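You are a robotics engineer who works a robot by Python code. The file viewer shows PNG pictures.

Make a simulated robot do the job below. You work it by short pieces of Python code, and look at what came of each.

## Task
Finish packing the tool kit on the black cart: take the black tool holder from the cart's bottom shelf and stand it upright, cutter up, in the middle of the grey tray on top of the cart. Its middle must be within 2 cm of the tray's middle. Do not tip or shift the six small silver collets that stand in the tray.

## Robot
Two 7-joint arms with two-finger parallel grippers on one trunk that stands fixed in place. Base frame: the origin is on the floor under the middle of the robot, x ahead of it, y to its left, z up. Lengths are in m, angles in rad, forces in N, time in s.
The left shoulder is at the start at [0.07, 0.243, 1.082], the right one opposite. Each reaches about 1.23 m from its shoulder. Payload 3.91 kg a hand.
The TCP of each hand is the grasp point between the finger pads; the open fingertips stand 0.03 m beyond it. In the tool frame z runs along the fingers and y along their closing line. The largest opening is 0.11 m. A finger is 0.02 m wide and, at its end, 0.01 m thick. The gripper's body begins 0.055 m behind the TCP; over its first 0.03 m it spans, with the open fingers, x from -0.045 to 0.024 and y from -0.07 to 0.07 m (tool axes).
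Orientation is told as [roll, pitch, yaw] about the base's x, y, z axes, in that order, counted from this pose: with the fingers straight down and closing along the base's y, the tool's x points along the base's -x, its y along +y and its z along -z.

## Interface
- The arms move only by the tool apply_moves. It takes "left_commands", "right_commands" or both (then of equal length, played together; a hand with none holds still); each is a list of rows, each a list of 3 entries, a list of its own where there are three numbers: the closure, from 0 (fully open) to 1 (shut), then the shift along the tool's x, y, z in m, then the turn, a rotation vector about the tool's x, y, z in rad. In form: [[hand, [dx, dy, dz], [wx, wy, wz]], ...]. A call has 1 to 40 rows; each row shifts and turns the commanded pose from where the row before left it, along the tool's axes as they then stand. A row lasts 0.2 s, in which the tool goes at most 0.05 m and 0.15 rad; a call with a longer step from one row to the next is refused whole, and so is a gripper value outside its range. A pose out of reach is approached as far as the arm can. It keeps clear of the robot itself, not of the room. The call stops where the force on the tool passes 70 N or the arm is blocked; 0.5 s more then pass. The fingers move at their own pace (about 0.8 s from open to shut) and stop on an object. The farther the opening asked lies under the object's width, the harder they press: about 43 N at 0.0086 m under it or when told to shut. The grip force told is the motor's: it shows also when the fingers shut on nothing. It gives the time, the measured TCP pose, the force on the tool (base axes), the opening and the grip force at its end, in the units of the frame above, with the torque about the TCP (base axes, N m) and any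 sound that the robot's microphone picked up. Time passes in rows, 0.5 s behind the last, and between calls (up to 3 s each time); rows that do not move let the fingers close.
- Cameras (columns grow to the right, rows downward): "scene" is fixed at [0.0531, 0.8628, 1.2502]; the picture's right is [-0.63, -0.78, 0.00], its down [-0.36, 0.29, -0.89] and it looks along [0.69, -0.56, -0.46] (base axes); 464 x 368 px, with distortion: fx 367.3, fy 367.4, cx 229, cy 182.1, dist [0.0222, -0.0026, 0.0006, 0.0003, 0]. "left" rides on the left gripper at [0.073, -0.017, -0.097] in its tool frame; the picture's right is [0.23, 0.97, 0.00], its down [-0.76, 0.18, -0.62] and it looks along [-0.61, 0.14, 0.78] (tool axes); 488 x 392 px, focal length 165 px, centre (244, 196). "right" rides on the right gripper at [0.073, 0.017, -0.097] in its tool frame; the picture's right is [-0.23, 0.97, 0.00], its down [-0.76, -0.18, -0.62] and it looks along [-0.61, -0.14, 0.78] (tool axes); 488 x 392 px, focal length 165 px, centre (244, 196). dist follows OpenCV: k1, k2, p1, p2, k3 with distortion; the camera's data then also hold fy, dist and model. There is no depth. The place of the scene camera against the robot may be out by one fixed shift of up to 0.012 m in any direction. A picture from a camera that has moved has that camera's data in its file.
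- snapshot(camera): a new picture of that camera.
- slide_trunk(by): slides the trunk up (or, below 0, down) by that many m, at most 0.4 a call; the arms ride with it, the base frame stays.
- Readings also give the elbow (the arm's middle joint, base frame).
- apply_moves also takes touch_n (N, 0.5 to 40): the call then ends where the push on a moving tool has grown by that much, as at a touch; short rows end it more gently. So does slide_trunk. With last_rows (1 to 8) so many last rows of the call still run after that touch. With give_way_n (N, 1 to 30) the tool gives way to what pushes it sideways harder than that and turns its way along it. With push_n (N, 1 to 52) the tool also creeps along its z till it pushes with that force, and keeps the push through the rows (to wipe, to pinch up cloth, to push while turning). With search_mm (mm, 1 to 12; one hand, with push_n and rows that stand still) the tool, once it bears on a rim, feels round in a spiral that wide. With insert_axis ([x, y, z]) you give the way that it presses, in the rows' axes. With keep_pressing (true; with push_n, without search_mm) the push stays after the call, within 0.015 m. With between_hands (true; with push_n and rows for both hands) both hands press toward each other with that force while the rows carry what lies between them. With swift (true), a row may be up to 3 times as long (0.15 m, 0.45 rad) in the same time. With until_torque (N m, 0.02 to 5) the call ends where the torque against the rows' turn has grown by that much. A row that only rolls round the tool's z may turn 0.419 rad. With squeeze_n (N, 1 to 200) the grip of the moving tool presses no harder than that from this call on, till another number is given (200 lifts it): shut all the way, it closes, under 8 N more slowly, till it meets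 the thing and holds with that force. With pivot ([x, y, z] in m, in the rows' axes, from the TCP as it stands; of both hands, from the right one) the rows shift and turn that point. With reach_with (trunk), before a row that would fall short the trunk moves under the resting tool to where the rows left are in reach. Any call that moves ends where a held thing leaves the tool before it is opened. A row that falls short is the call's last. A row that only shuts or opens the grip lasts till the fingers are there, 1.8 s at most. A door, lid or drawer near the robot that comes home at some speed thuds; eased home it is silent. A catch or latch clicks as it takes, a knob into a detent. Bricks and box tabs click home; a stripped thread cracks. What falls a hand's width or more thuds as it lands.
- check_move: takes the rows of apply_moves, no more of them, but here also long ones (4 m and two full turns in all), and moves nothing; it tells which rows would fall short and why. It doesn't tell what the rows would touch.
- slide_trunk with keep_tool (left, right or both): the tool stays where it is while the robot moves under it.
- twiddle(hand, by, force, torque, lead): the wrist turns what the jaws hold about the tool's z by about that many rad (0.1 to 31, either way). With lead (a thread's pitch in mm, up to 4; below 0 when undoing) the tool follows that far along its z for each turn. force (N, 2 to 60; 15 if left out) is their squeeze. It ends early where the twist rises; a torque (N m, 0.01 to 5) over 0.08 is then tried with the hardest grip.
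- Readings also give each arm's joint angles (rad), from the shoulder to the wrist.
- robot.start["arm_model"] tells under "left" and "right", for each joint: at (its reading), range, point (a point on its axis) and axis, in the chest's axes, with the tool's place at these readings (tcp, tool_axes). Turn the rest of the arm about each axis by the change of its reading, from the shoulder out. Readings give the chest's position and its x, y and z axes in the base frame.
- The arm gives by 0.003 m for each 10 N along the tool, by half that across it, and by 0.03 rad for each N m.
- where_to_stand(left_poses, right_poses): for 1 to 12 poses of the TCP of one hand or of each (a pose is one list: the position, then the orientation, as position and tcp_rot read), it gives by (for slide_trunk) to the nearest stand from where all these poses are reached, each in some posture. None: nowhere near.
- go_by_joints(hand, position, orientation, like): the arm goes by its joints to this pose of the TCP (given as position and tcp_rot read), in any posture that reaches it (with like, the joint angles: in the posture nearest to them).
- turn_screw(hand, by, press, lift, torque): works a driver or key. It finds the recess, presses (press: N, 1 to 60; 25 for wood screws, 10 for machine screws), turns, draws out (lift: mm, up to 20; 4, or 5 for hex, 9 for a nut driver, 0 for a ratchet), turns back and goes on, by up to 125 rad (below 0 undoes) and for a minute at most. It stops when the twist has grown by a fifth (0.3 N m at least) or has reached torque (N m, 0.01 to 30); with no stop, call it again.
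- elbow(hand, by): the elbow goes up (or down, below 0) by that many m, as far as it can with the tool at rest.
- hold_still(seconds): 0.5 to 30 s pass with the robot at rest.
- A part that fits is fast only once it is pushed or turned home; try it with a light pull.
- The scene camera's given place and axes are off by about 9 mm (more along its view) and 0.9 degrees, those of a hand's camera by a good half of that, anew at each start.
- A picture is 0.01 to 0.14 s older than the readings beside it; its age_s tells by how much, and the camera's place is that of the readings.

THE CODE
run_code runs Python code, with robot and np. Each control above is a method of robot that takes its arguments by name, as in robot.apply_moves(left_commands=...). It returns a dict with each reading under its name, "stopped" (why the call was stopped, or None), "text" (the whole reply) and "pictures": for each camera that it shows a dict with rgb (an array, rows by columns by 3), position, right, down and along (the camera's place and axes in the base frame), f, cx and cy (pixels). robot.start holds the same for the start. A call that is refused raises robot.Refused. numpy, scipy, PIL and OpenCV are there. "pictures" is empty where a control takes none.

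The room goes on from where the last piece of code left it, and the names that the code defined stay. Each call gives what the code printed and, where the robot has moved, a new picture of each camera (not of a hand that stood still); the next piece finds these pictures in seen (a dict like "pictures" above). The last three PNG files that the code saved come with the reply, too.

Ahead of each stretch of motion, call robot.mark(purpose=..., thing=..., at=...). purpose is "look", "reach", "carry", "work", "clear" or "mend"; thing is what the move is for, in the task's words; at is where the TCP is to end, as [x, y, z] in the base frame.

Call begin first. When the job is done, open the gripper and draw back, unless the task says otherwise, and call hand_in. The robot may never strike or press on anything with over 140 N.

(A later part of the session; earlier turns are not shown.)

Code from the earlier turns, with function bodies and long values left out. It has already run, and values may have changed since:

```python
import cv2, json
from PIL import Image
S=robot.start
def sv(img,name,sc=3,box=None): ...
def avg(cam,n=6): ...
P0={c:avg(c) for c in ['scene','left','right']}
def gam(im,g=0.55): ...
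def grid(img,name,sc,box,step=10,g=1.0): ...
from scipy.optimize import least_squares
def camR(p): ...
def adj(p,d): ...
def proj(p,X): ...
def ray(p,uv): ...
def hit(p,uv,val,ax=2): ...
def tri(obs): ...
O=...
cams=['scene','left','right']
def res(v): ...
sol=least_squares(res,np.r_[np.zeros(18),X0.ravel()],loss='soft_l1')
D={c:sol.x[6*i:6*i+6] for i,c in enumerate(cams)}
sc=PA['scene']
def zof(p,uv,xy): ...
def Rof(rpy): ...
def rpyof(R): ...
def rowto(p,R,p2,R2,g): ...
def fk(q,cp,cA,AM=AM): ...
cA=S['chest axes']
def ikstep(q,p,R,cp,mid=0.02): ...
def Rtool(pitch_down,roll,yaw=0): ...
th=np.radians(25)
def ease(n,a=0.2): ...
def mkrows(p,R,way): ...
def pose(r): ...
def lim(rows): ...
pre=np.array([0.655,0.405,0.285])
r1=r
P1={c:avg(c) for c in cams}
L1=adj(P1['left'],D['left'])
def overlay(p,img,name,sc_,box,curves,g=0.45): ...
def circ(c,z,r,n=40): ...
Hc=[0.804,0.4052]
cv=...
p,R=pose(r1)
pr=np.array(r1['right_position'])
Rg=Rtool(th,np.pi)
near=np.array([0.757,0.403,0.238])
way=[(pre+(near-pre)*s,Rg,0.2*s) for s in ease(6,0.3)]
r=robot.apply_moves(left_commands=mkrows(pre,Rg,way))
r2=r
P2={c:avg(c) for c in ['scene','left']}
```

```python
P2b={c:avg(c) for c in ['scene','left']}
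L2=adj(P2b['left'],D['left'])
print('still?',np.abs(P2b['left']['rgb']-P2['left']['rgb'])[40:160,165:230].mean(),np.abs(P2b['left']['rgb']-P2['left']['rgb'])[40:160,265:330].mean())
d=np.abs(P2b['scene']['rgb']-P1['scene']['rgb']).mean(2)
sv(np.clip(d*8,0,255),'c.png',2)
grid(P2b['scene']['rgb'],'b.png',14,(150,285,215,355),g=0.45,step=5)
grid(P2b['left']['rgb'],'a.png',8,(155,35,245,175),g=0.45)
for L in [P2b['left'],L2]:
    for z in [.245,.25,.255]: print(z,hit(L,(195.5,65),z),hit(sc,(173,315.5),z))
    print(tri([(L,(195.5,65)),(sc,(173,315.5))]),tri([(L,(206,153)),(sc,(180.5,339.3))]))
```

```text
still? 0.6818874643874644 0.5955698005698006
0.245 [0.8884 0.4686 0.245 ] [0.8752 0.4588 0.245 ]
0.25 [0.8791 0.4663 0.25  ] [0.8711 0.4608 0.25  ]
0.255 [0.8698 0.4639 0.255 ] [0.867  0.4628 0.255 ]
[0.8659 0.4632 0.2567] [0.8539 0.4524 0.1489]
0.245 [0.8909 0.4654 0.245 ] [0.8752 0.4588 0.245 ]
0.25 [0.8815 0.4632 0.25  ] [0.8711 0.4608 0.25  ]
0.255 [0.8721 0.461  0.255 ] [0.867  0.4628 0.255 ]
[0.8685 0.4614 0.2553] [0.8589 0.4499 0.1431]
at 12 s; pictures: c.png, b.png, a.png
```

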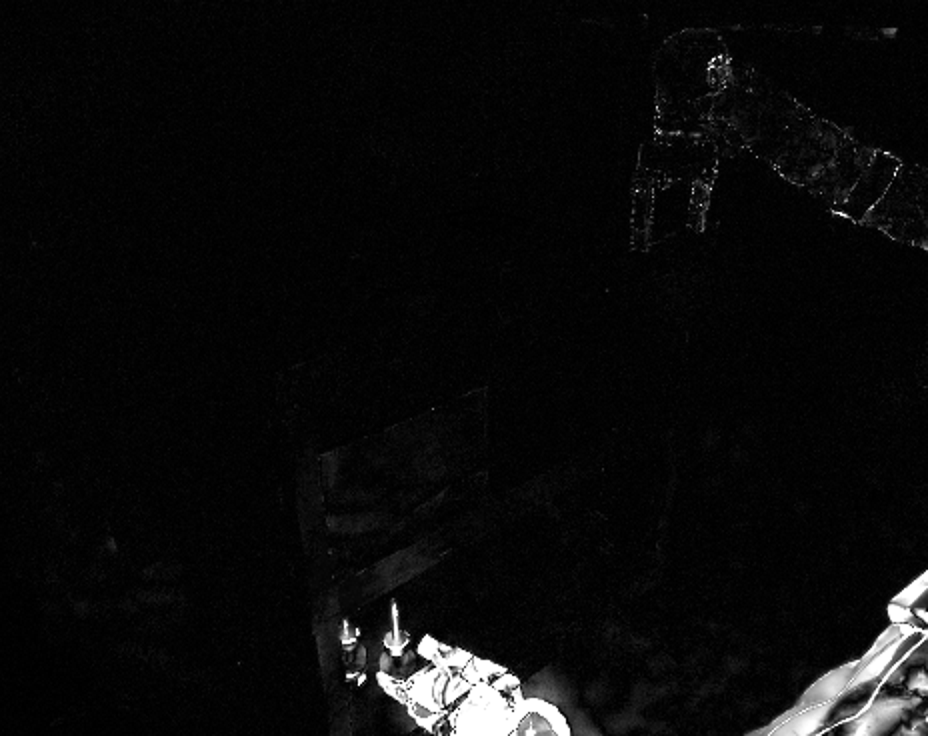

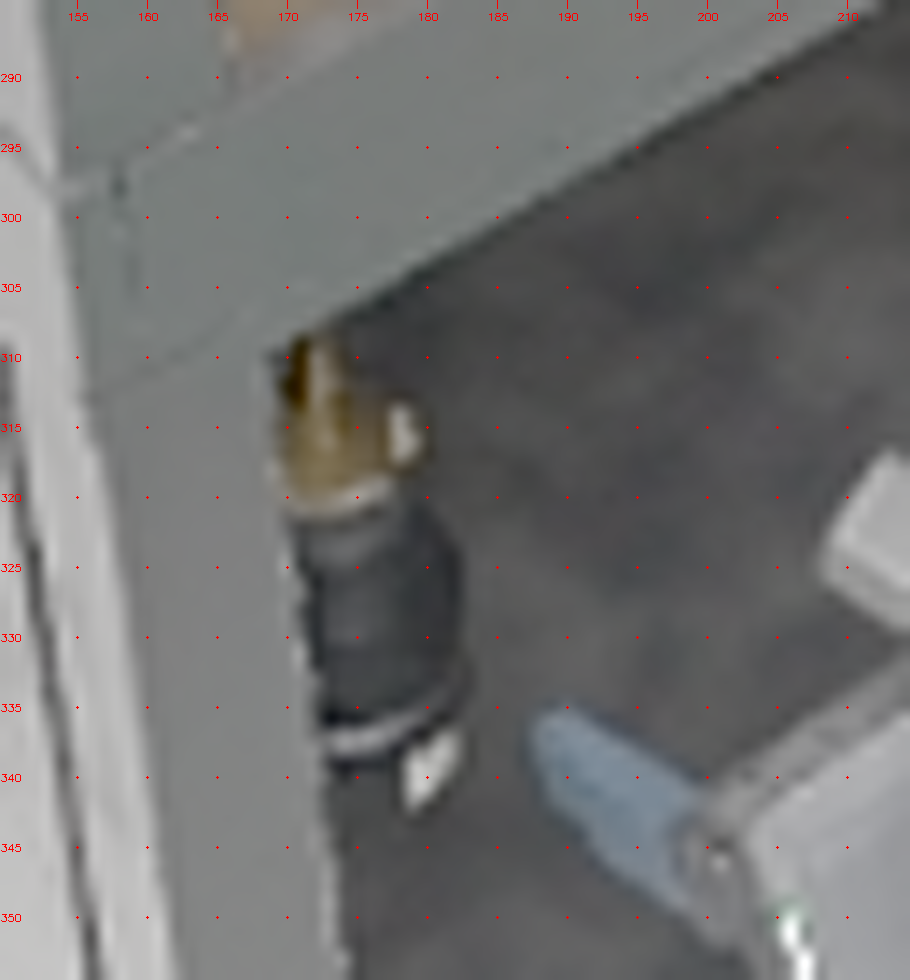

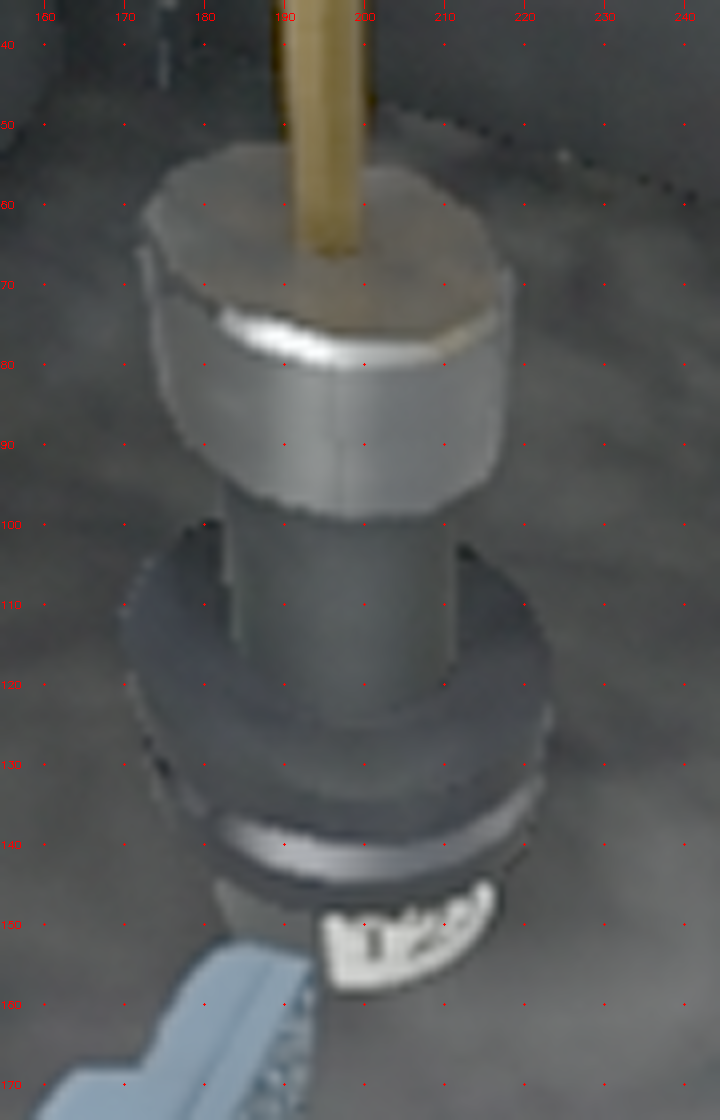

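```python
views={'s':('scene',P0['scene']),'l0':('left',P0['left']),'r0':('right',P0['right']),'l1':('left',P1['left']),'l2':('left',P2b['left']),'r1':('right',P1['right'])}
m={'scene':'s','left':'l0','right':'r0'}
O2={n:{m[c]:uv for c,uv in o.items()} for n,o in O.items()}
O2['tip1']=dict(s=(196.3,299.8),l1=(271.3,10))
O2['nut1']=dict(s=(197.4,318.8),l1=(248.4,100.5))
O2['nut2']=dict(s=(173,315.5),l2=(195.5,64.3))
O2['fl1']=dict(s=(198.4,330.8),l1=(240.3,132))
O2['fl2']=dict(l2=(196.6,116))
O2['lab1']=dict(s=(204.6,342),l1=(240.3,158.5))
O2['lab2']=dict(s=(180.3,339.3),l2=(205.5,152.5))
O2['NR']['r1']=(114.5,217.5)
names2=list(O2)
X2=np.array([tri([(views[v][1],uv) for v,uv in O2[n].items()]) if len(O2[n])>1 else [.869,.462,.195] for n in names2])
known=[]
def tp(r,h,v): return np.array(r[h+'_position'])+Rof(r[h+'_tcp_rot'])@np.array(v)
def res2(v):
    Dd={c:v[6*i:6*i+6] for i,c in enumerate(cams)}; tl=v[18]
    Pc={k:adj(p,Dd[c]) for k,(c,p) in views.items()}
    X=v[19:].reshape(-1,3); r=[(tl-0.03)/0.002]
    for n,x in zip(names2,X):
        for c,uv in O2[n].items(): r+=list((proj(Pc[c],x)-uv)/0.7)
    for vw,rr,h,pt,uv,sg in [('s',S,'left',[0,.06,tl],(155,74),1),('s',S,'left',[0,-.06,tl],(233.7,61.5),1),('s',S,'right',[0,.06,tl],(329,44),1),('s',S,'right',[0,-.06,tl],(358.5,39.5),1),
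        ('s',r1,'right',[0,.06,tl],(319.7,124.3),1),('s',r1,'right',[0,-.06,tl],(346.9,115),1),('s',r1,'left',[0,-.06,tl],(204.3,350.8),1),('s',r2,'left',[0,-.0493,tl],(189.2,337),1),
        ('l1',r1,'left',[.01,-.055,tl],(180.5,151),1.5),('l1',r1,'left',[.01,.055,tl],(303.5,177.3),1.5),('l1',r1,'left',[-.01,.055,tl],(293.7,192.5),1.5),
        ('r0',S,'right',[.01,.055,tl],(304.3,150),1.5)]:
        r+=list((proj(Pc[vw],tp(rr,h,pt))-uv)/sg)
    for i,s in enumerate([1,.55,.55]):
        r+=list(v[6*i:6*i+3]/(0.007*s))+list(v[6*i+3:6*i+6]/(0.009*s))
    Z=dict(zip(names2,X))
    for grp in [['NL','NR','FL','FR'],['R1','R2','R3','L1','L2','L3'],['mNR','mNL'],['b1','b2','b3','b4'],['nut1','nut2'],['fl1','fl2'],['lab1','lab2']]:
        z=np.array([Z[g][2] for g in grp]); r+=list((z-z.mean())/0.0007)
    for a,b in [('NR','mNR'),('NR','bNR'),('NL','mNL')]: r+=list((Z[a]-Z[b])[:2]/0.002)
    for a,b in [('tip1','nut1'),('fl1','nut1'),('fl2','nut2')]: r+=list((Z[a]-Z[b])[:2]/0.0004)
    return np.array(r)
sol2=least_squares(res2,np.r_[sol.x[:18],0.03,X2.ravel()],loss='soft_l1',x_scale=0.01)
print(sol2.x[:18].reshape(3,6),sol2.x[18],sol2.cost)
D={c:sol2.x[6*i:6*i+6] for i,c in enumerate(cams)}
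XX=dict(zip(names2,sol2.x[19:].reshape(-1,3)))
for n in names2: print(n,XX[n])
sc=adj(P0['scene'],D['scene']);L2=adj(P2b['left'],D['left'])
Hc=XX['nut2'];zn=Hc[2];zf=XX['fl2'][2]
overlay(L2,P2b['left']['rgb'],'a.png',8,(155,35,245,175),[circ(Hc,zn,.020),circ(Hc,zn-.02,.021),circ(Hc,zf,.0315),circ(Hc,zf,.016,20),circ(Hc,.135,.025)])
```

```text
[[-0.0001  0.002   0.0161 -0.0136 -0.0062  0.0094]
 [-0.0004 -0.0001 -0.0045 -0.0047  0.0094  0.0088]
 [ 0.0017  0.0004 -0.0037 -0.0079  0.0001 -0.0039]] 0.030356472552226975 22.316313519428917
NL [0.6832 0.5962 0.8875]
NR [ 0.6825 -0.1582  0.8878]
FL [1.1586 0.5987 0.8878]
FR [ 1.1466 -0.1467  0.8877]
tNR [0.7735 0.3271 0.8743]
tFR [0.9487 0.3291 0.8746]
R1 [0.8111 0.3809 0.8841]
R2 [0.8614 0.3806 0.8844]
R3 [0.9117 0.3805 0.8845]
L1 [0.8111 0.5302 0.8844]
L2 [0.8606 0.5299 0.8845]
L3 [0.9104 0.5307 0.8844]
b1 [0.7794 0.0957 0.8683]
b2 [0.7836 0.1454 0.8685]
b3 [0.8648 0.1365 0.8685]
b4 [0.8605 0.0867 0.8685]
l1 [0.7716 0.5149 0.8667]
l2 [0.7713 0.3953 0.8669]
l3 [0.7705 0.3958 0.8477]
l4 [0.7704 0.5164 0.8481]
mNR [ 0.6822 -0.1583  0.5767]
mNL [0.684  0.5962 0.5766]
box [0.7386 0.2681 0.7253]
bNR [ 0.6819 -0.1578  0.2002]
tip1 [0.8076 0.4046 0.3442]
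nut1 [0.8076 0.4047 0.2589]
nut2 [0.8684 0.4627 0.2589]
fl1 [0.8076 0.4048 0.2038]
fl2 [0.8684 0.4628 0.2038]
lab1 [0.7922 0.3946 0.1564]
lab2 [0.8551 0.4508 0.1563]
at 12 s; pictures: a.png
```

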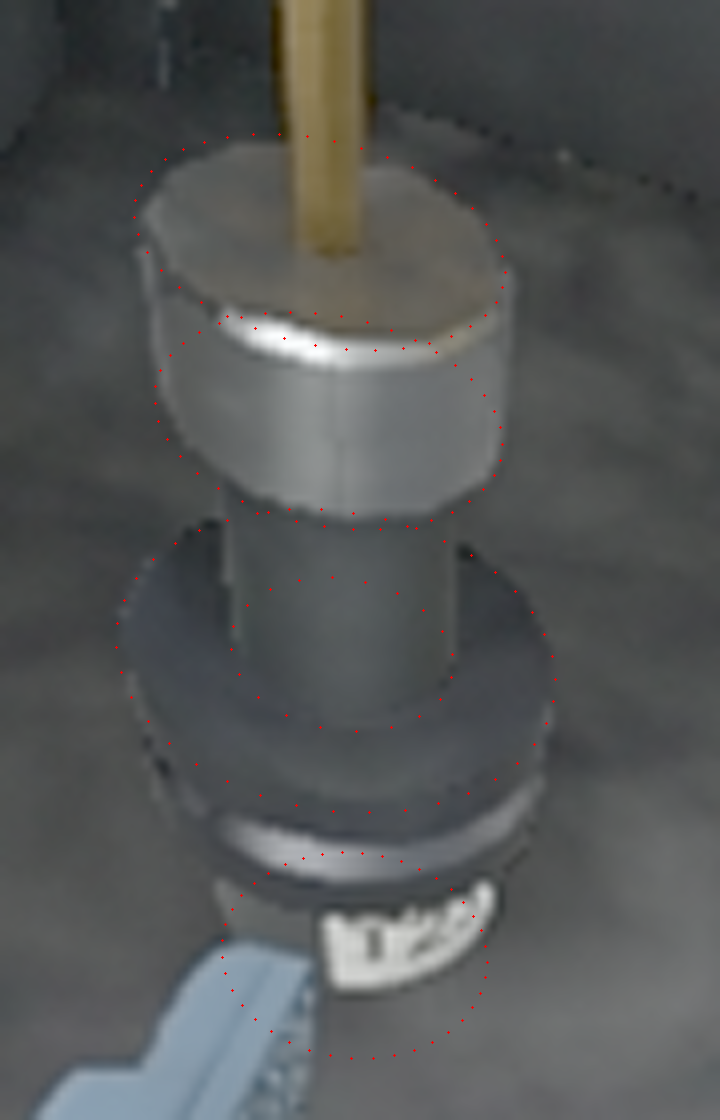

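```python
G=np.array([0.8684,0.4627,0.2485]);yw=np.radians(18)
robot.mark(purpose='reach',thing='black tool holder',at=G.tolist())
p0=(np.array(r2['left_position'])+near)/2
c1=G-0.06*np.array([np.cos(yw),np.sin(yw),-0.05])
way=[((1-s)**2*p0+2*s*(1-s)*c1+s*s*G,Rtool(th,np.pi,yw*min(1,1.4*s)),0.2) for s in ease(8,0.3)]
r=robot.apply_moves(left_commands=mkrows(p0,Rg,way));print(r['text'])
r3=r
P3={c:avg(c) for c in ['scene','left']}
L3=adj(P3['left'],D['left'])
overlay(L3,P3['left']['rgb'],'a.png',4,(140,0,360,260),[circ(Hc,zn,.020),circ(Hc,zn-.018,.021),circ(Hc,zf,.0315)])
```

```text
t: 13.8
left_position: [0.8693, 0.4621, 0.2462]
left_tcp_rot: [0.007, 1.133, -2.826]
left_force: [-0.1, -0.9, 0.1]
left_torque: [0.02, -0.05, -0.02]
left_finger_gap: 0.0887
left_grip_force: 0.1
left_joint angles: [0.567, 0.805, -1.093, 1.372, -0.403, -0.757, -1.403]
left_elbow: [0.3005, 0.6077, 0.5536]
right_position: [0.6398, 0.0266, 0.9392]
right_tcp_rot: [-0.001, 0.002, -0.001]
right_force: [0.1, -0.7, 1.2]
right_torque: [0.0, -0.01, -0.04]
right_finger_gap: 0.1099
right_grip_force: 0.0
right_joint angles: [1.609, 0.403, -1.112, 1.89, -1.382, 2.005, -1.606]
right_elbow: [0.5788, -0.4244, 0.9168]
left joints allow a turn about the tool's z of: [2.443, -4.538]
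trunk travel left (down, up): [-0.327, 0.613]
chest position: [0.007, 0.0024, 0.8812]
chest axes: [[1.0, -0.0001, -0.0092], [0.0001, 1.0, -0.0024], [0.0092, 0.0024, 1.0]]
at 14 s; pictures: scene, left, a.png
```

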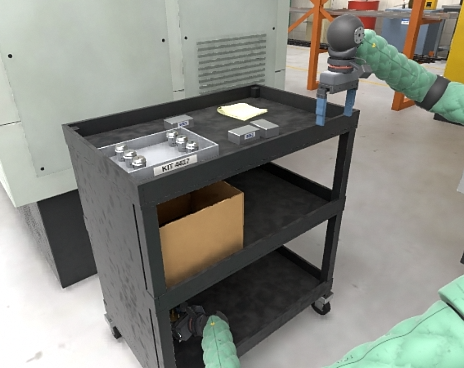

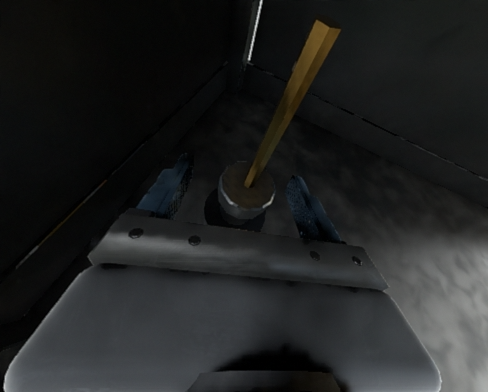

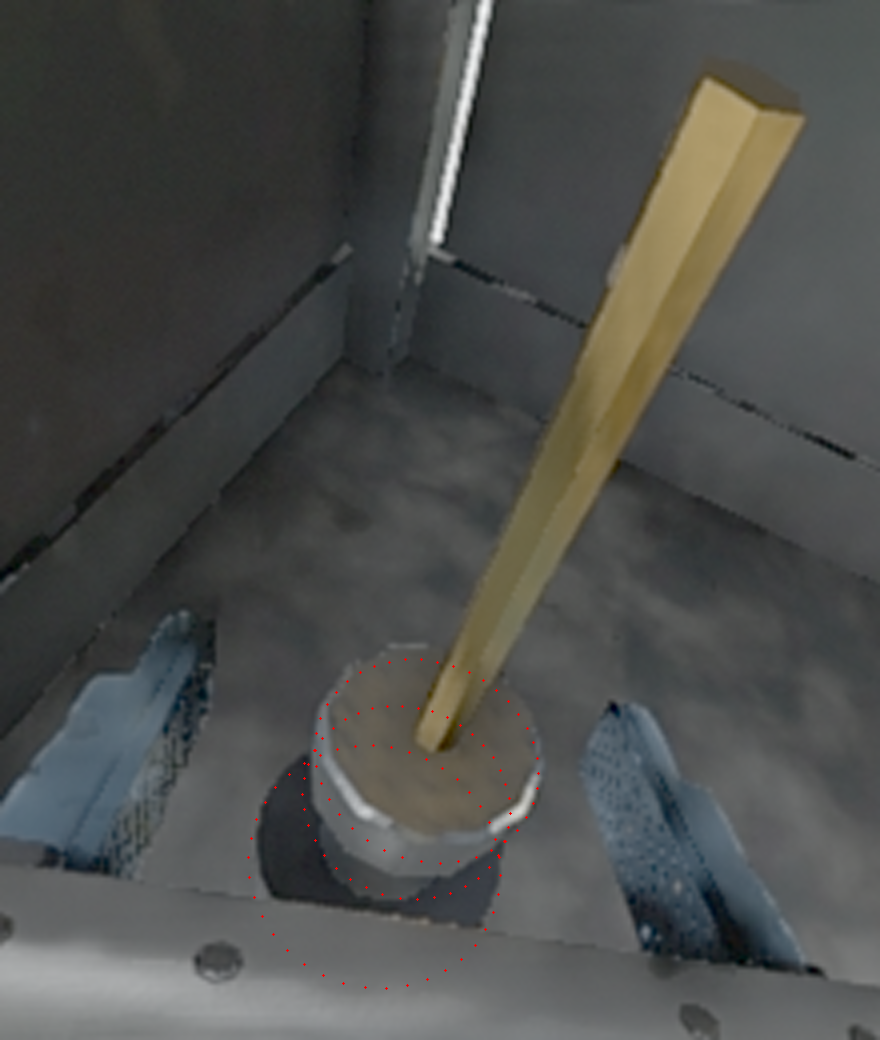

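```python
Rc=Rtool(th,np.pi,yw)
r=robot.apply_moves(left_commands=[[1.0,[0,0,0],[0,0,0]]])
def brief(r): print({k:r[k] for k in r if k in('stopped','t','left_position','left_tcp_rot','left_force','left_torque','left_finger_gap','left_grip_force','left_elbow','left_joint angles')}); print([l for l in r['text'].split('\n') if not l.startswith(('left_','right_','t:','chest','trunk'))])
brief(r); r4=r
P4=robot.snapshot(camera='left')['pictures']['left']
if 0.03<r['left_finger_gap']<0.05:
    up=G+[-0.015,-0.005,0.078]
    robot.mark(purpose='carry',thing='black tool holder',at=up.tolist())
    way=[(G+(up-G)*np.array([s*s,s*s,s]),Rc,1.0) for s in ease(6,0.4)]
    r=robot.apply_moves(left_commands=mkrows(G,Rc,way));brief(r); r5=r
    P5={c:avg(c,3) for c in ['scene','left']}
    sv(gam(np.hstack([P4['rgb'][:260,150:370],P5['left']['rgb'][:260,150:370]]),0.5),'a.png',3)
```

```text
{'stopped': None, 't': 14.9, 'left_position': [0.8703, 0.4628, 0.247], 'left_tcp_rot': [-0.005, 1.137, -2.829], 'left_force': [-0.2, -2.0, -0.1], 'left_torque': [0.07, 0.09, 0.03], 'left_finger_gap': 0.0414, 'left_grip_force': 43.2, 'left_joint angles': [0.567, 0.801, -1.093, 1.368, -0.407, -0.766, -1.405], 'left_elbow': [0.2985, 0.6062, 0.5539]}
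["left joints allow a turn about the tool's z of: [2.443, -4.538]"]
{'stopped': None, 't': 16.6, 'left_position': [0.8541, 0.4579, 0.3264], 'left_tcp_rot': [0.0, 1.136, -2.828], 'left_force': [-0.5, -0.5, -9.0], 'left_torque': [-0.01, 0.02, -0.01], 'left_finger_gap': 0.0414, 'left_grip_force': 42.5, 'left_joint angles': [0.592, 0.901, -1.084, 1.567, -0.283, -0.864, -1.501], 'left_elbow': [0.2884, 0.645, 0.5898]}
["left joints allow a turn about the tool's z of: [2.269, -4.363]"]
at 17 s; pictures: scene, left, a.png
```

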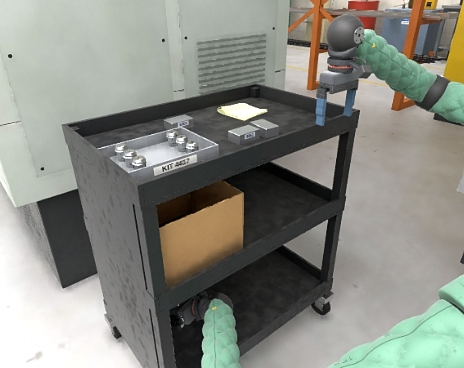

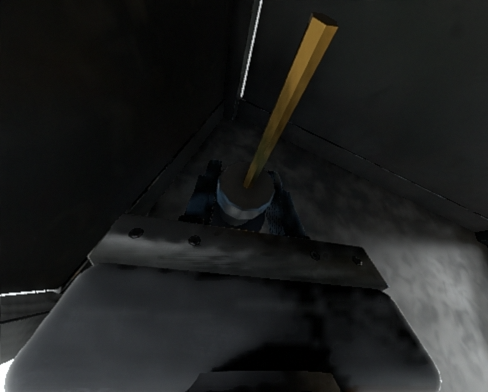

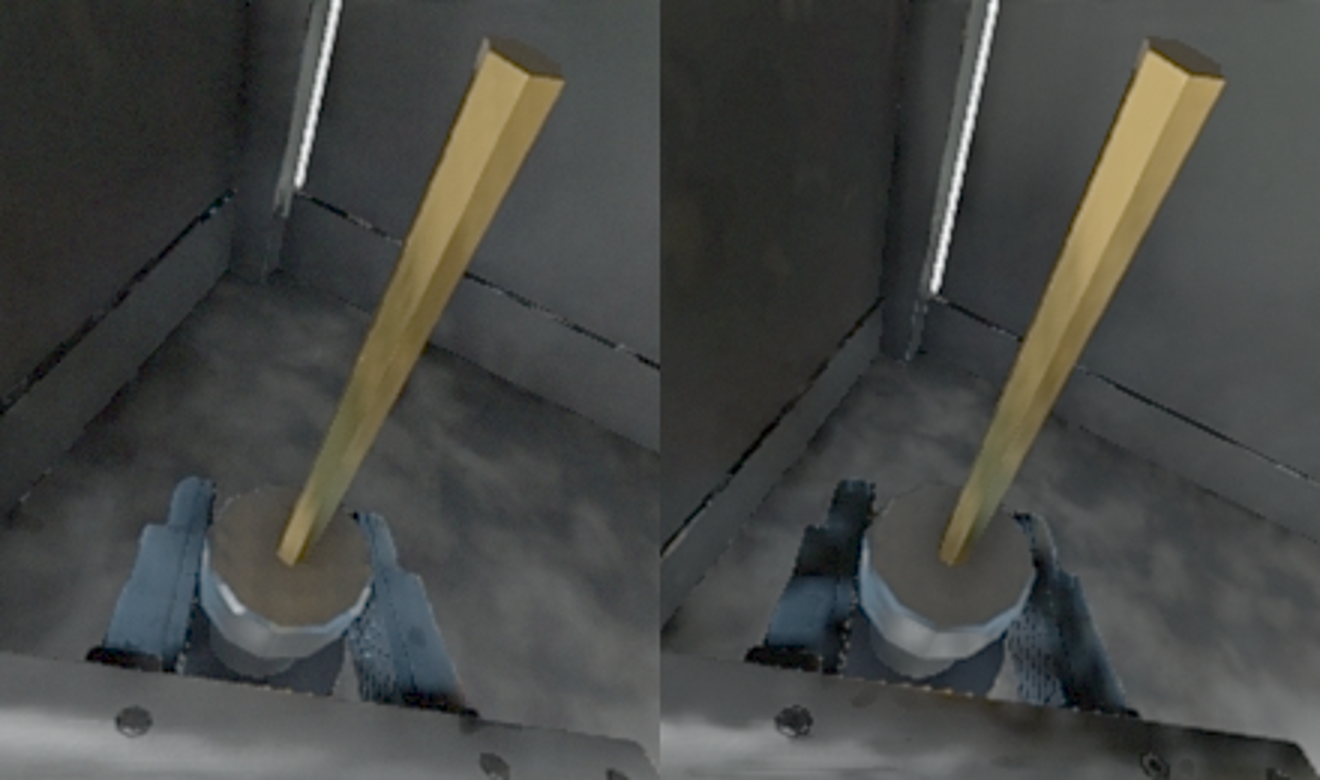

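```python
def rounded(pts,rad):
    pts=[np.array(p,float) for p in pts];out=[pts[0]]
    for a,b,c,rr in zip(pts,pts[1:],pts[2:],rad):
        u=b+(a-b)/np.linalg.norm(a-b)*rr; w=b+(c-b)/np.linalg.norm(c-b)*rr
        out+=[(1-s)**2*u+2*s*(1-s)*b+s*s*w for s in np.linspace(0,1,15)]
    out.append(pts[-1]);out=np.array(out);L=np.r_[0,np.cumsum(np.linalg.norm(np.diff(out,axis=0),axis=1))]
    return (lambda s:np.array([np.interp(s*L[-1],L,out[:,i]) for i in range(3)])),L[-1]
over=np.array([0.835,0.457,1.03])
f,Ln=rounded([up,[0.60,0.43,0.325],[0.605,0.53,0.78],[0.605,0.51,1.055],over],[0.08,0.15,0.09]);print(Ln)
way=[(f(s),Rtool(th,np.pi,yw*(1-np.clip((s-0.1)/0.35,0,1))),1.0) for s in ease(36,0.12)]
rows=mkrows(up,Rc,way);print(lim(rows))
q=np.array(r5['left_joint angles']);cp=np.array(r5['chest position'])
for i,(p,R,g) in enumerate(way):
    q,e=ikstep(q,p,R,cp)
    if i%2: print(p,q.round(2),round(e,3),fk(q,cp,cA)[2][3])
print(robot.check_move(left_commands=rows)['text'])
L5=adj(P5['left'],D['left'])
print('shelf floor',hit(sc,(275,250),-0.152,1),hit(adj(P1['left'],D['left']),(320,82),1.148,0),hit(L2,(280,70.5),1.15,0),'rim',hit(L2,(280,42.5),1.15,0))
```

```text
1.162650205280849
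(np.float64(0.036672377970307375), np.float64(0.028312083326743884))
[0.8365 0.4559 0.3264] [ 0.57  0.91 -1.09  1.58 -0.29 -0.87 -1.49] 0.0 [0.2779 0.6487 0.5913]
[0.7859 0.4503 0.3261] [ 0.51  0.97 -1.08  1.69 -0.33 -0.93 -1.44] 0.0 [0.2477 0.6679 0.599 ]
[0.713  0.4424 0.3257] [ 0.41  1.05 -1.09  1.84 -0.39 -0.98 -1.38] 0.0 [0.2069 0.6927 0.6154]
[0.6407 0.4358 0.3316] [ 0.32  1.14 -1.1   1.97 -0.48 -1.   -1.32] 0.0 [0.1688 0.7178 0.6439]
[0.6016 0.444  0.3881] [ 0.3   1.27 -1.09  2.12 -0.46 -0.99 -1.31] 0.0 [0.1441 0.7475 0.7041]
[0.6015 0.4596 0.4598] [ 0.34  1.39 -1.06  2.21 -0.37 -0.92 -1.34] 0.0 [0.1306 0.7675 0.7683]
[0.6023 0.4754 0.5314] [ 0.39  1.52 -1.02  2.28 -0.27 -0.83 -1.38] 0.0 [0.1118 0.7792 0.8339]
[0.6031 0.4911 0.603 ] [ 0.44  1.64 -0.96  2.33 -0.14 -0.72 -1.42] 0.0 [0.0869 0.7825 0.8983]
[0.6038 0.506  0.6748] [ 0.48  1.75 -0.89  2.36  0.03 -0.65 -1.48] 0.0 [0.0611 0.7782 0.9531]
[0.6044 0.5162 0.7474] [ 0.48  1.85 -0.77  2.38  0.23 -0.6  -1.56] 0.0 [0.0371 0.768  1.0042]
[0.6048 0.5213 0.8206] [ 0.46  1.96 -0.62  2.38  0.44 -0.54 -1.63] 0.0 [0.017  0.7497 1.0613]
[0.605  0.5211 0.8939] [ 0.41  2.1  -0.48  2.36  0.63 -0.47 -1.67] 0.0 [-0.0004  0.7176  1.1303]
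[0.6051 0.5164 0.9671] [ 0.37  2.27 -0.38  2.32  0.81 -0.36 -1.69] 0.0 [-0.0174  0.665   1.2082]
[0.6299 0.5057 1.0326] [ 0.28  2.43 -0.28  2.24  0.98 -0.24 -1.7 ] 0.0 [-0.0044  0.6008  1.2806]
[0.6981 0.4885 1.0449] [ 0.1   2.43 -0.13  2.13  1.01 -0.27 -1.68] 0.0 [0.0662 0.5962 1.2917]
[0.7692 0.4722 1.0372] [-0.08  2.42  0.02  2.01  0.99 -0.3  -1.66] 0.0 [0.1419 0.5988 1.2833]
[0.8185 0.4608 1.0318] [-0.21  2.43  0.11  1.92  0.99 -0.31 -1.64] 0.0 [0.1923 0.5902 1.2787]
[0.835 0.457 1.03 ] [-0.25  2.44  0.14  1.89  1.   -0.31 -1.65] 0.0 [0.2087 0.587  1.2762]
every row is in reach
shelf floor [ 0.9927 -0.152   0.1461] [1.148  0.1809 0.1507] [1.15   0.3293 0.1462] rim [1.15   0.3501 0.1949]
at 17 s; pictures: scene
```

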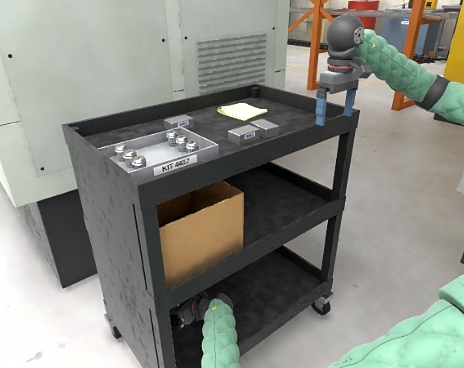

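```python
robot.mark(purpose='carry',thing='black tool holder',at=over.tolist())
r=robot.apply_moves(left_commands=rows);brief(r);r6=r
P6={c:avg(c,4) for c in cams}
grid(P6['left']['rgb'],'a.png',4,(90,60,400,290),g=0.8)
grid(P6['scene']['rgb'],'b.png',5,(70,10,290,200),g=0.8)
grid(P6['right']['rgb'],'c.png',6,(350,160,488,340),g=0.8)
```

```text
{'stopped': None, 't': 24.2, 'left_position': [0.8354, 0.458, 1.0299], 'left_tcp_rot': [-0.003, 1.135, 3.139], 'left_force': [-0.5, -0.6, -9.5], 'left_torque': [0.02, 0.03, -0.02], 'left_finger_gap': 0.0414, 'left_grip_force': 43.2, 'left_joint angles': [-0.251, 2.332, 0.243, 1.908, 1.077, -0.421, -1.813], 'left_elbow': [0.2011, 0.629, 1.2399]}
["left joints allow a turn about the tool's z of: [1.745, -5.236]"]
at 24 s; pictures: scene, left, a.png, b.png, c.png
```

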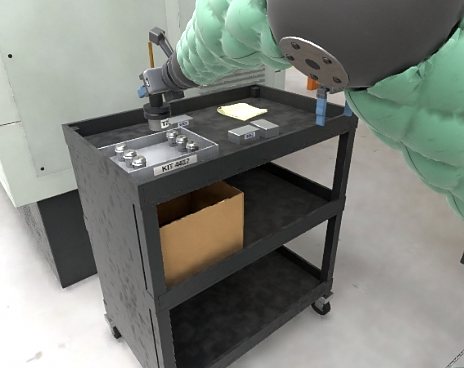

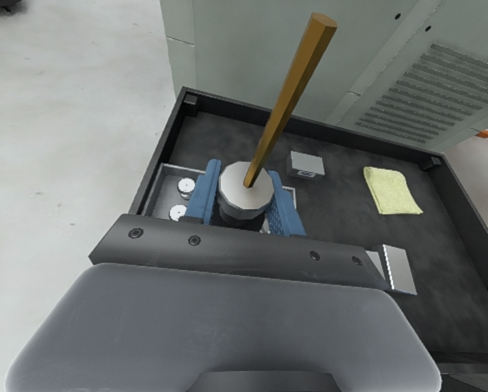

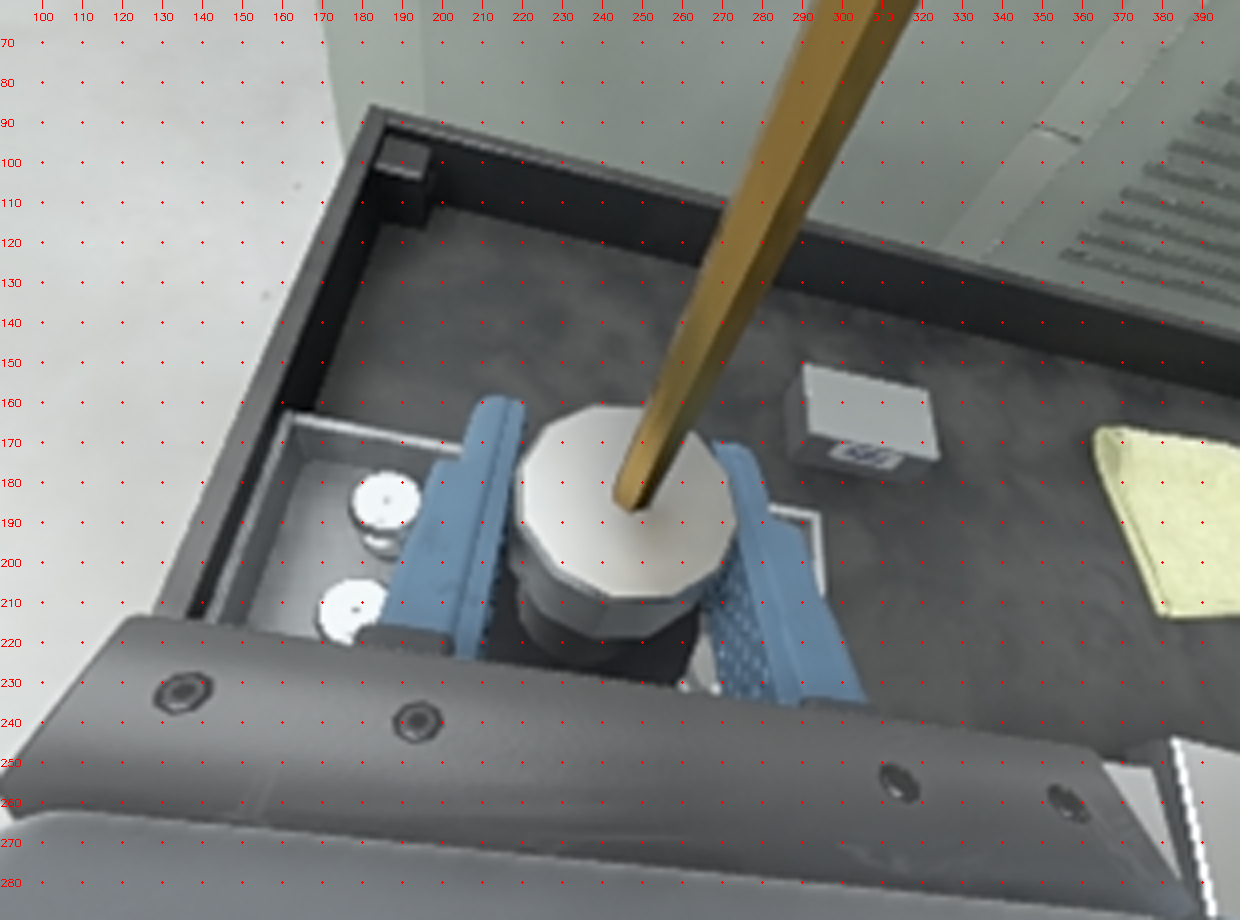

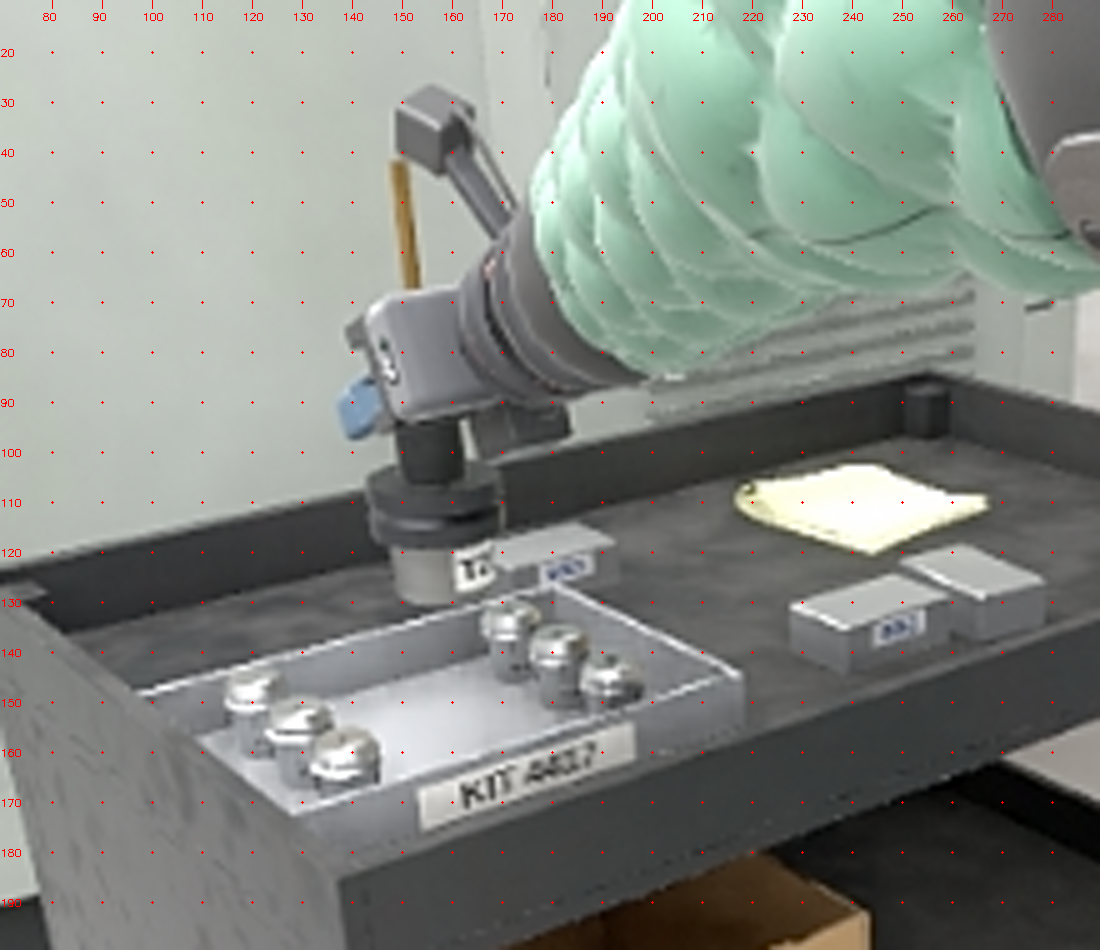

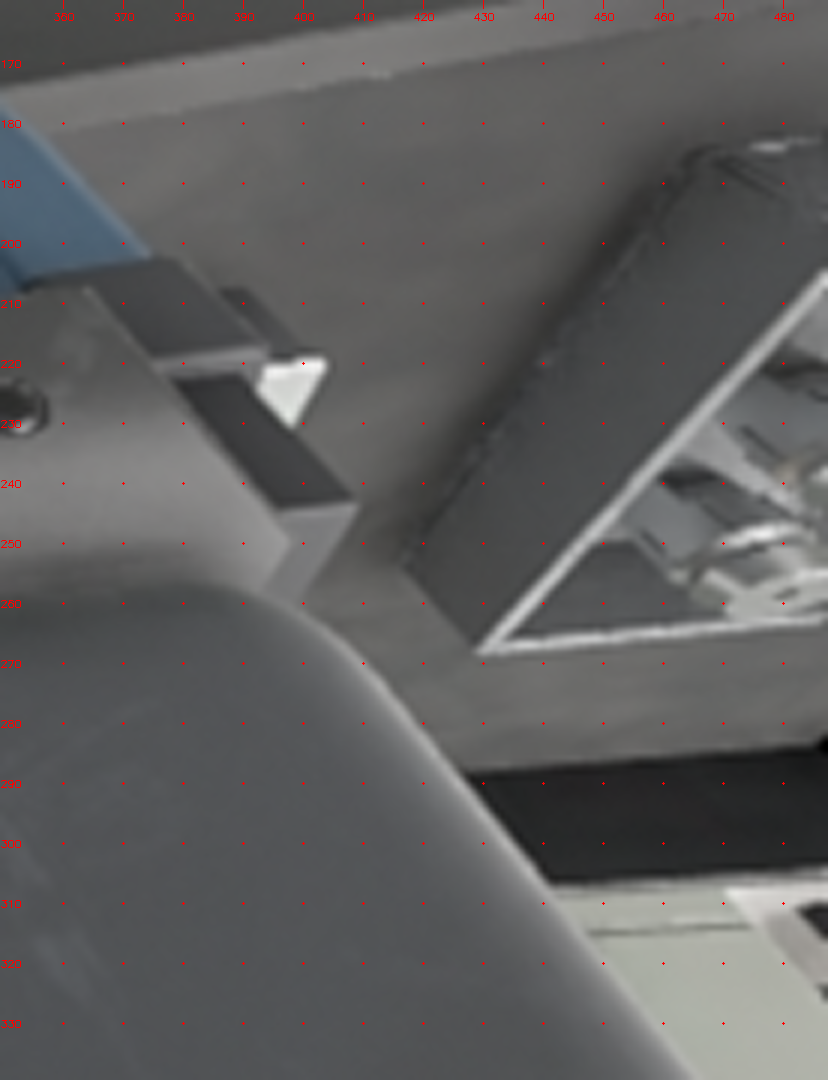

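```python
L6=adj(P6['left'],D['left']);Ra0=adj(P0['right'],D['right']);R6=adj(P6['right'],D['right'])
print('tFL',tri([(L6,(161.8,163.3)),(Ra0,(473.3,184.8))]))
print('tFR',tri([(L6,(293.5,188.3)),(Ra0,(369.7,200.3)),(sc,(180.5,126.7)),(R6,(430.5,267.5))]))
print('L3',tri([(L6,(186,184.4)),(Ra0,(462,178)),(sc,(120.3,144.6))]),'L2',tri([(L6,(178.4,211.7)),(Ra0,(474.2,160.8)),(sc,(129.5,150.7))]))
print('floor',hit(sc,(150,145.5),0.947,0),hit(L6,(165,174.5),0.947,0),hit(R6,(416.5,253),0.327,1))
print('tip',tri([(L6,(323.5,19)),(sc,(149.5,42))]),'foot',zof(sc,(157.8,127.3),[0.836,0.458]))
print('nut',hit(L6,(247.5,184),1.0299+0.012))
```

```text
tFL [0.9481 0.5833 0.8761]
tFR [0.949  0.3295 0.8742]
L3 [0.9097 0.5312 0.8846] L2 [0.8603 0.5306 0.8847]
floor [0.947  0.4329 0.8442] [0.947  0.5858 0.838 ] [0.9491 0.327  0.8433]
tip [0.8289 0.46   1.1293] foot [0.8366 0.4593 0.9344]
nut [0.8359 0.4572 1.0419]
at 24 s; pictures: none, as the robot has not moved
```

```python
T=np.array([0.8603,0.4552,0.960])
robot.mark(purpose='carry',thing='black tool holder',at=[0.8603,0.4552,0.945])
c1=np.array([T[0],T[1],1.02])
way=[((1-s)**2*over+2*s*(1-s)*c1+s*s*T,Rg,1.0) for s in ease(7,0.3)]
r=robot.apply_moves(left_commands=mkrows(over,Rg,way));brief(r)
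if r['stopped'] is None and r['left_force'][2]<-6:
    dn=(Rg.T@np.array([0,0,-0.002])).tolist()
    r=robot.apply_moves(left_commands=[[1.0,dn,[0,0,0]]]*14,touch_n=6);brief(r)
r7=r
P7={c:avg(c,4) for c in ['scene','left']}
grid(P7['scene']['rgb'],'b.png',6,(80,50,250,200),g=0.8)
```

```text
{'stopped': None, 't': 26.6, 'left_position': [0.8591, 0.455, 0.9605], 'left_tcp_rot': [-0.003, 1.135, 3.139], 'left_force': [0.4, 0.0, -8.5], 'left_torque': [-0.01, 0.0, -0.02], 'left_finger_gap': 0.0414, 'left_grip_force': 43.1, 'left_joint angles': [-0.407, 2.255, 0.342, 1.908, 0.86, -0.478, -1.689], 'left_elbow': [0.2439, 0.6555, 1.1898]}
["left joints allow a turn about the tool's z of: [2.094, -5.061]"]
{'stopped': "stopped in row 14 (left hand): the force on the tool changed by as much as was asked; the commanded pose now lies on the row's line, as far along as the tool got", 't': 29.9, 'left_position': [0.858, 0.4554, 0.9399], 'left_tcp_rot': [-0.005, 1.138, 3.138], 'left_force': [1.3, -1.1, -4.6], 'left_torque': [0.0, -0.11, 0.02], 'left_finger_gap': 0.0414, 'left_grip_force': 42.9, 'left_joint angles': [-0.438, 2.227, 0.358, 1.922, 0.794, -0.497, -1.653], 'left_elbow': [0.2482, 0.6632, 1.1772]}
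["left joints allow a turn about the tool's z of: [2.094, -5.061]", "stopped in row 14 (left hand): the force on the tool changed by as much as was asked; the commanded pose now lies on the row's line, as far along as the tool got"]
at 30 s; pictures: scene, left, b.png
```

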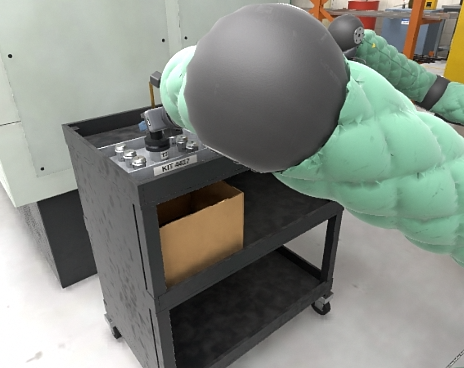

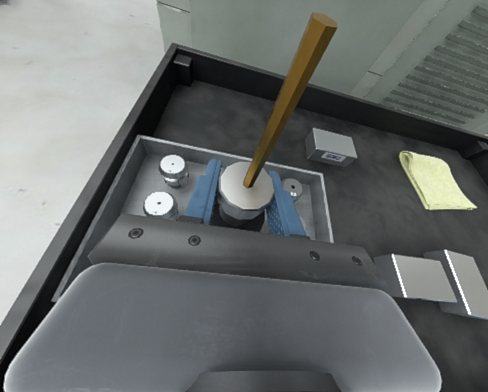

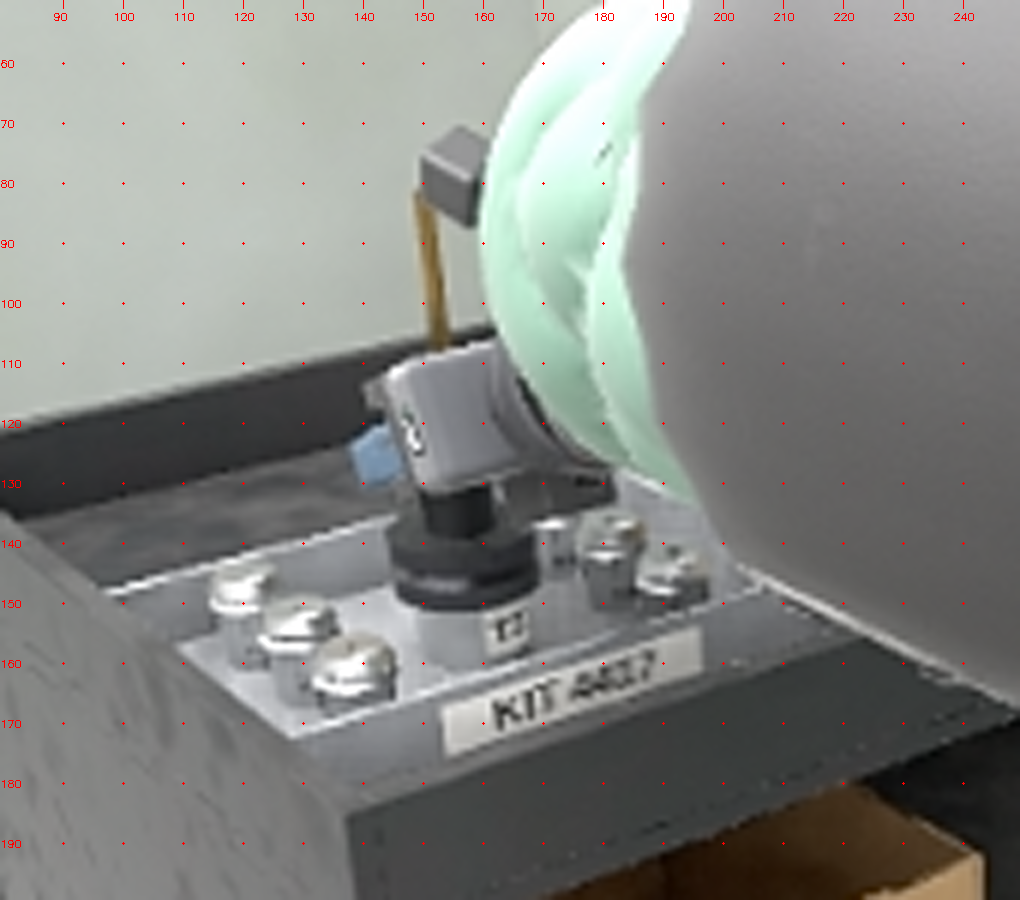

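```python
r=robot.apply_moves(left_commands=[[1.0,(Rg.T@np.array([0,0,-0.0012])).tolist(),[0,0,0]]]);brief(r)
p0,_=pose(r);back=p0+np.array([-0.16,0,0.095])
robot.mark(purpose='clear',thing='black tool holder',at=back.tolist())
r=robot.apply_moves(left_commands=[[0.0,[0,0,0],[0,0,0]]]);brief(r)
if r['stopped'] is None and r['left_finger_gap']>0.09:
    r=robot.apply_moves(left_commands=mkrows(p0,Rg,[(p0+(back-p0)*s,Rg,0.0) for s in ease(8,0.3)]));brief(r)
P8={c:avg(c,4) for c in ['scene','left']}
grid(P8['left']['rgb'],'a.png',5,(130,0,370,230),g=0.8)
grid(P8['scene']['rgb'],'b.png',6,(80,50,250,200),g=0.8)
```

```text
{'stopped': None, 't': 30.1, 'left_position': [0.858, 0.4554, 0.9399], 'left_tcp_rot': [-0.005, 1.138, 3.136], 'left_force': [1.7, -0.1, -4.1], 'left_torque': [0.02, -0.11, -0.01], 'left_finger_gap': 0.0414, 'left_grip_force': 43.1, 'left_joint angles': [-0.438, 2.227, 0.358, 1.922, 0.794, -0.497, -1.653], 'left_elbow': [0.2482, 0.6632, 1.1772]}
["left joints allow a turn about the tool's z of: [2.094, -5.061]"]
{'stopped': None, 't': 31.9, 'left_position': [0.8579, 0.4549, 0.9404], 'left_tcp_rot': [-0.003, 1.138, 3.138], 'left_force': [0.9, -0.7, 0.0], 'left_torque': [-0.02, 0.01, -0.02], 'left_finger_gap': 0.1101, 'left_grip_force': 0.0, 'left_joint angles': [-0.44, 2.229, 0.358, 1.922, 0.796, -0.496, -1.651], 'left_elbow': [0.2461, 0.6651, 1.1732]}
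["left joints allow a turn about the tool's z of: [2.094, -5.061]"]
{'stopped': None, 't': 34.0, 'left_position': [0.6967, 0.4517, 1.0318], 'left_tcp_rot': [-0.003, 1.138, 3.138], 'left_force': [0.3, 0.3, 0.2], 'left_torque': [0.04, 0.01, 0.02], 'left_finger_gap': 0.1101, 'left_grip_force': 0.1, 'left_joint angles': [0.089, 2.211, 0.072, 2.187, 1.075, -0.545, -1.847], 'left_elbow': [0.0746, 0.6768, 1.2081]}
["left joints allow a turn about the tool's z of: [1.745, -5.236]"]
at 34 s; pictures: scene, left, a.png, b.png
```

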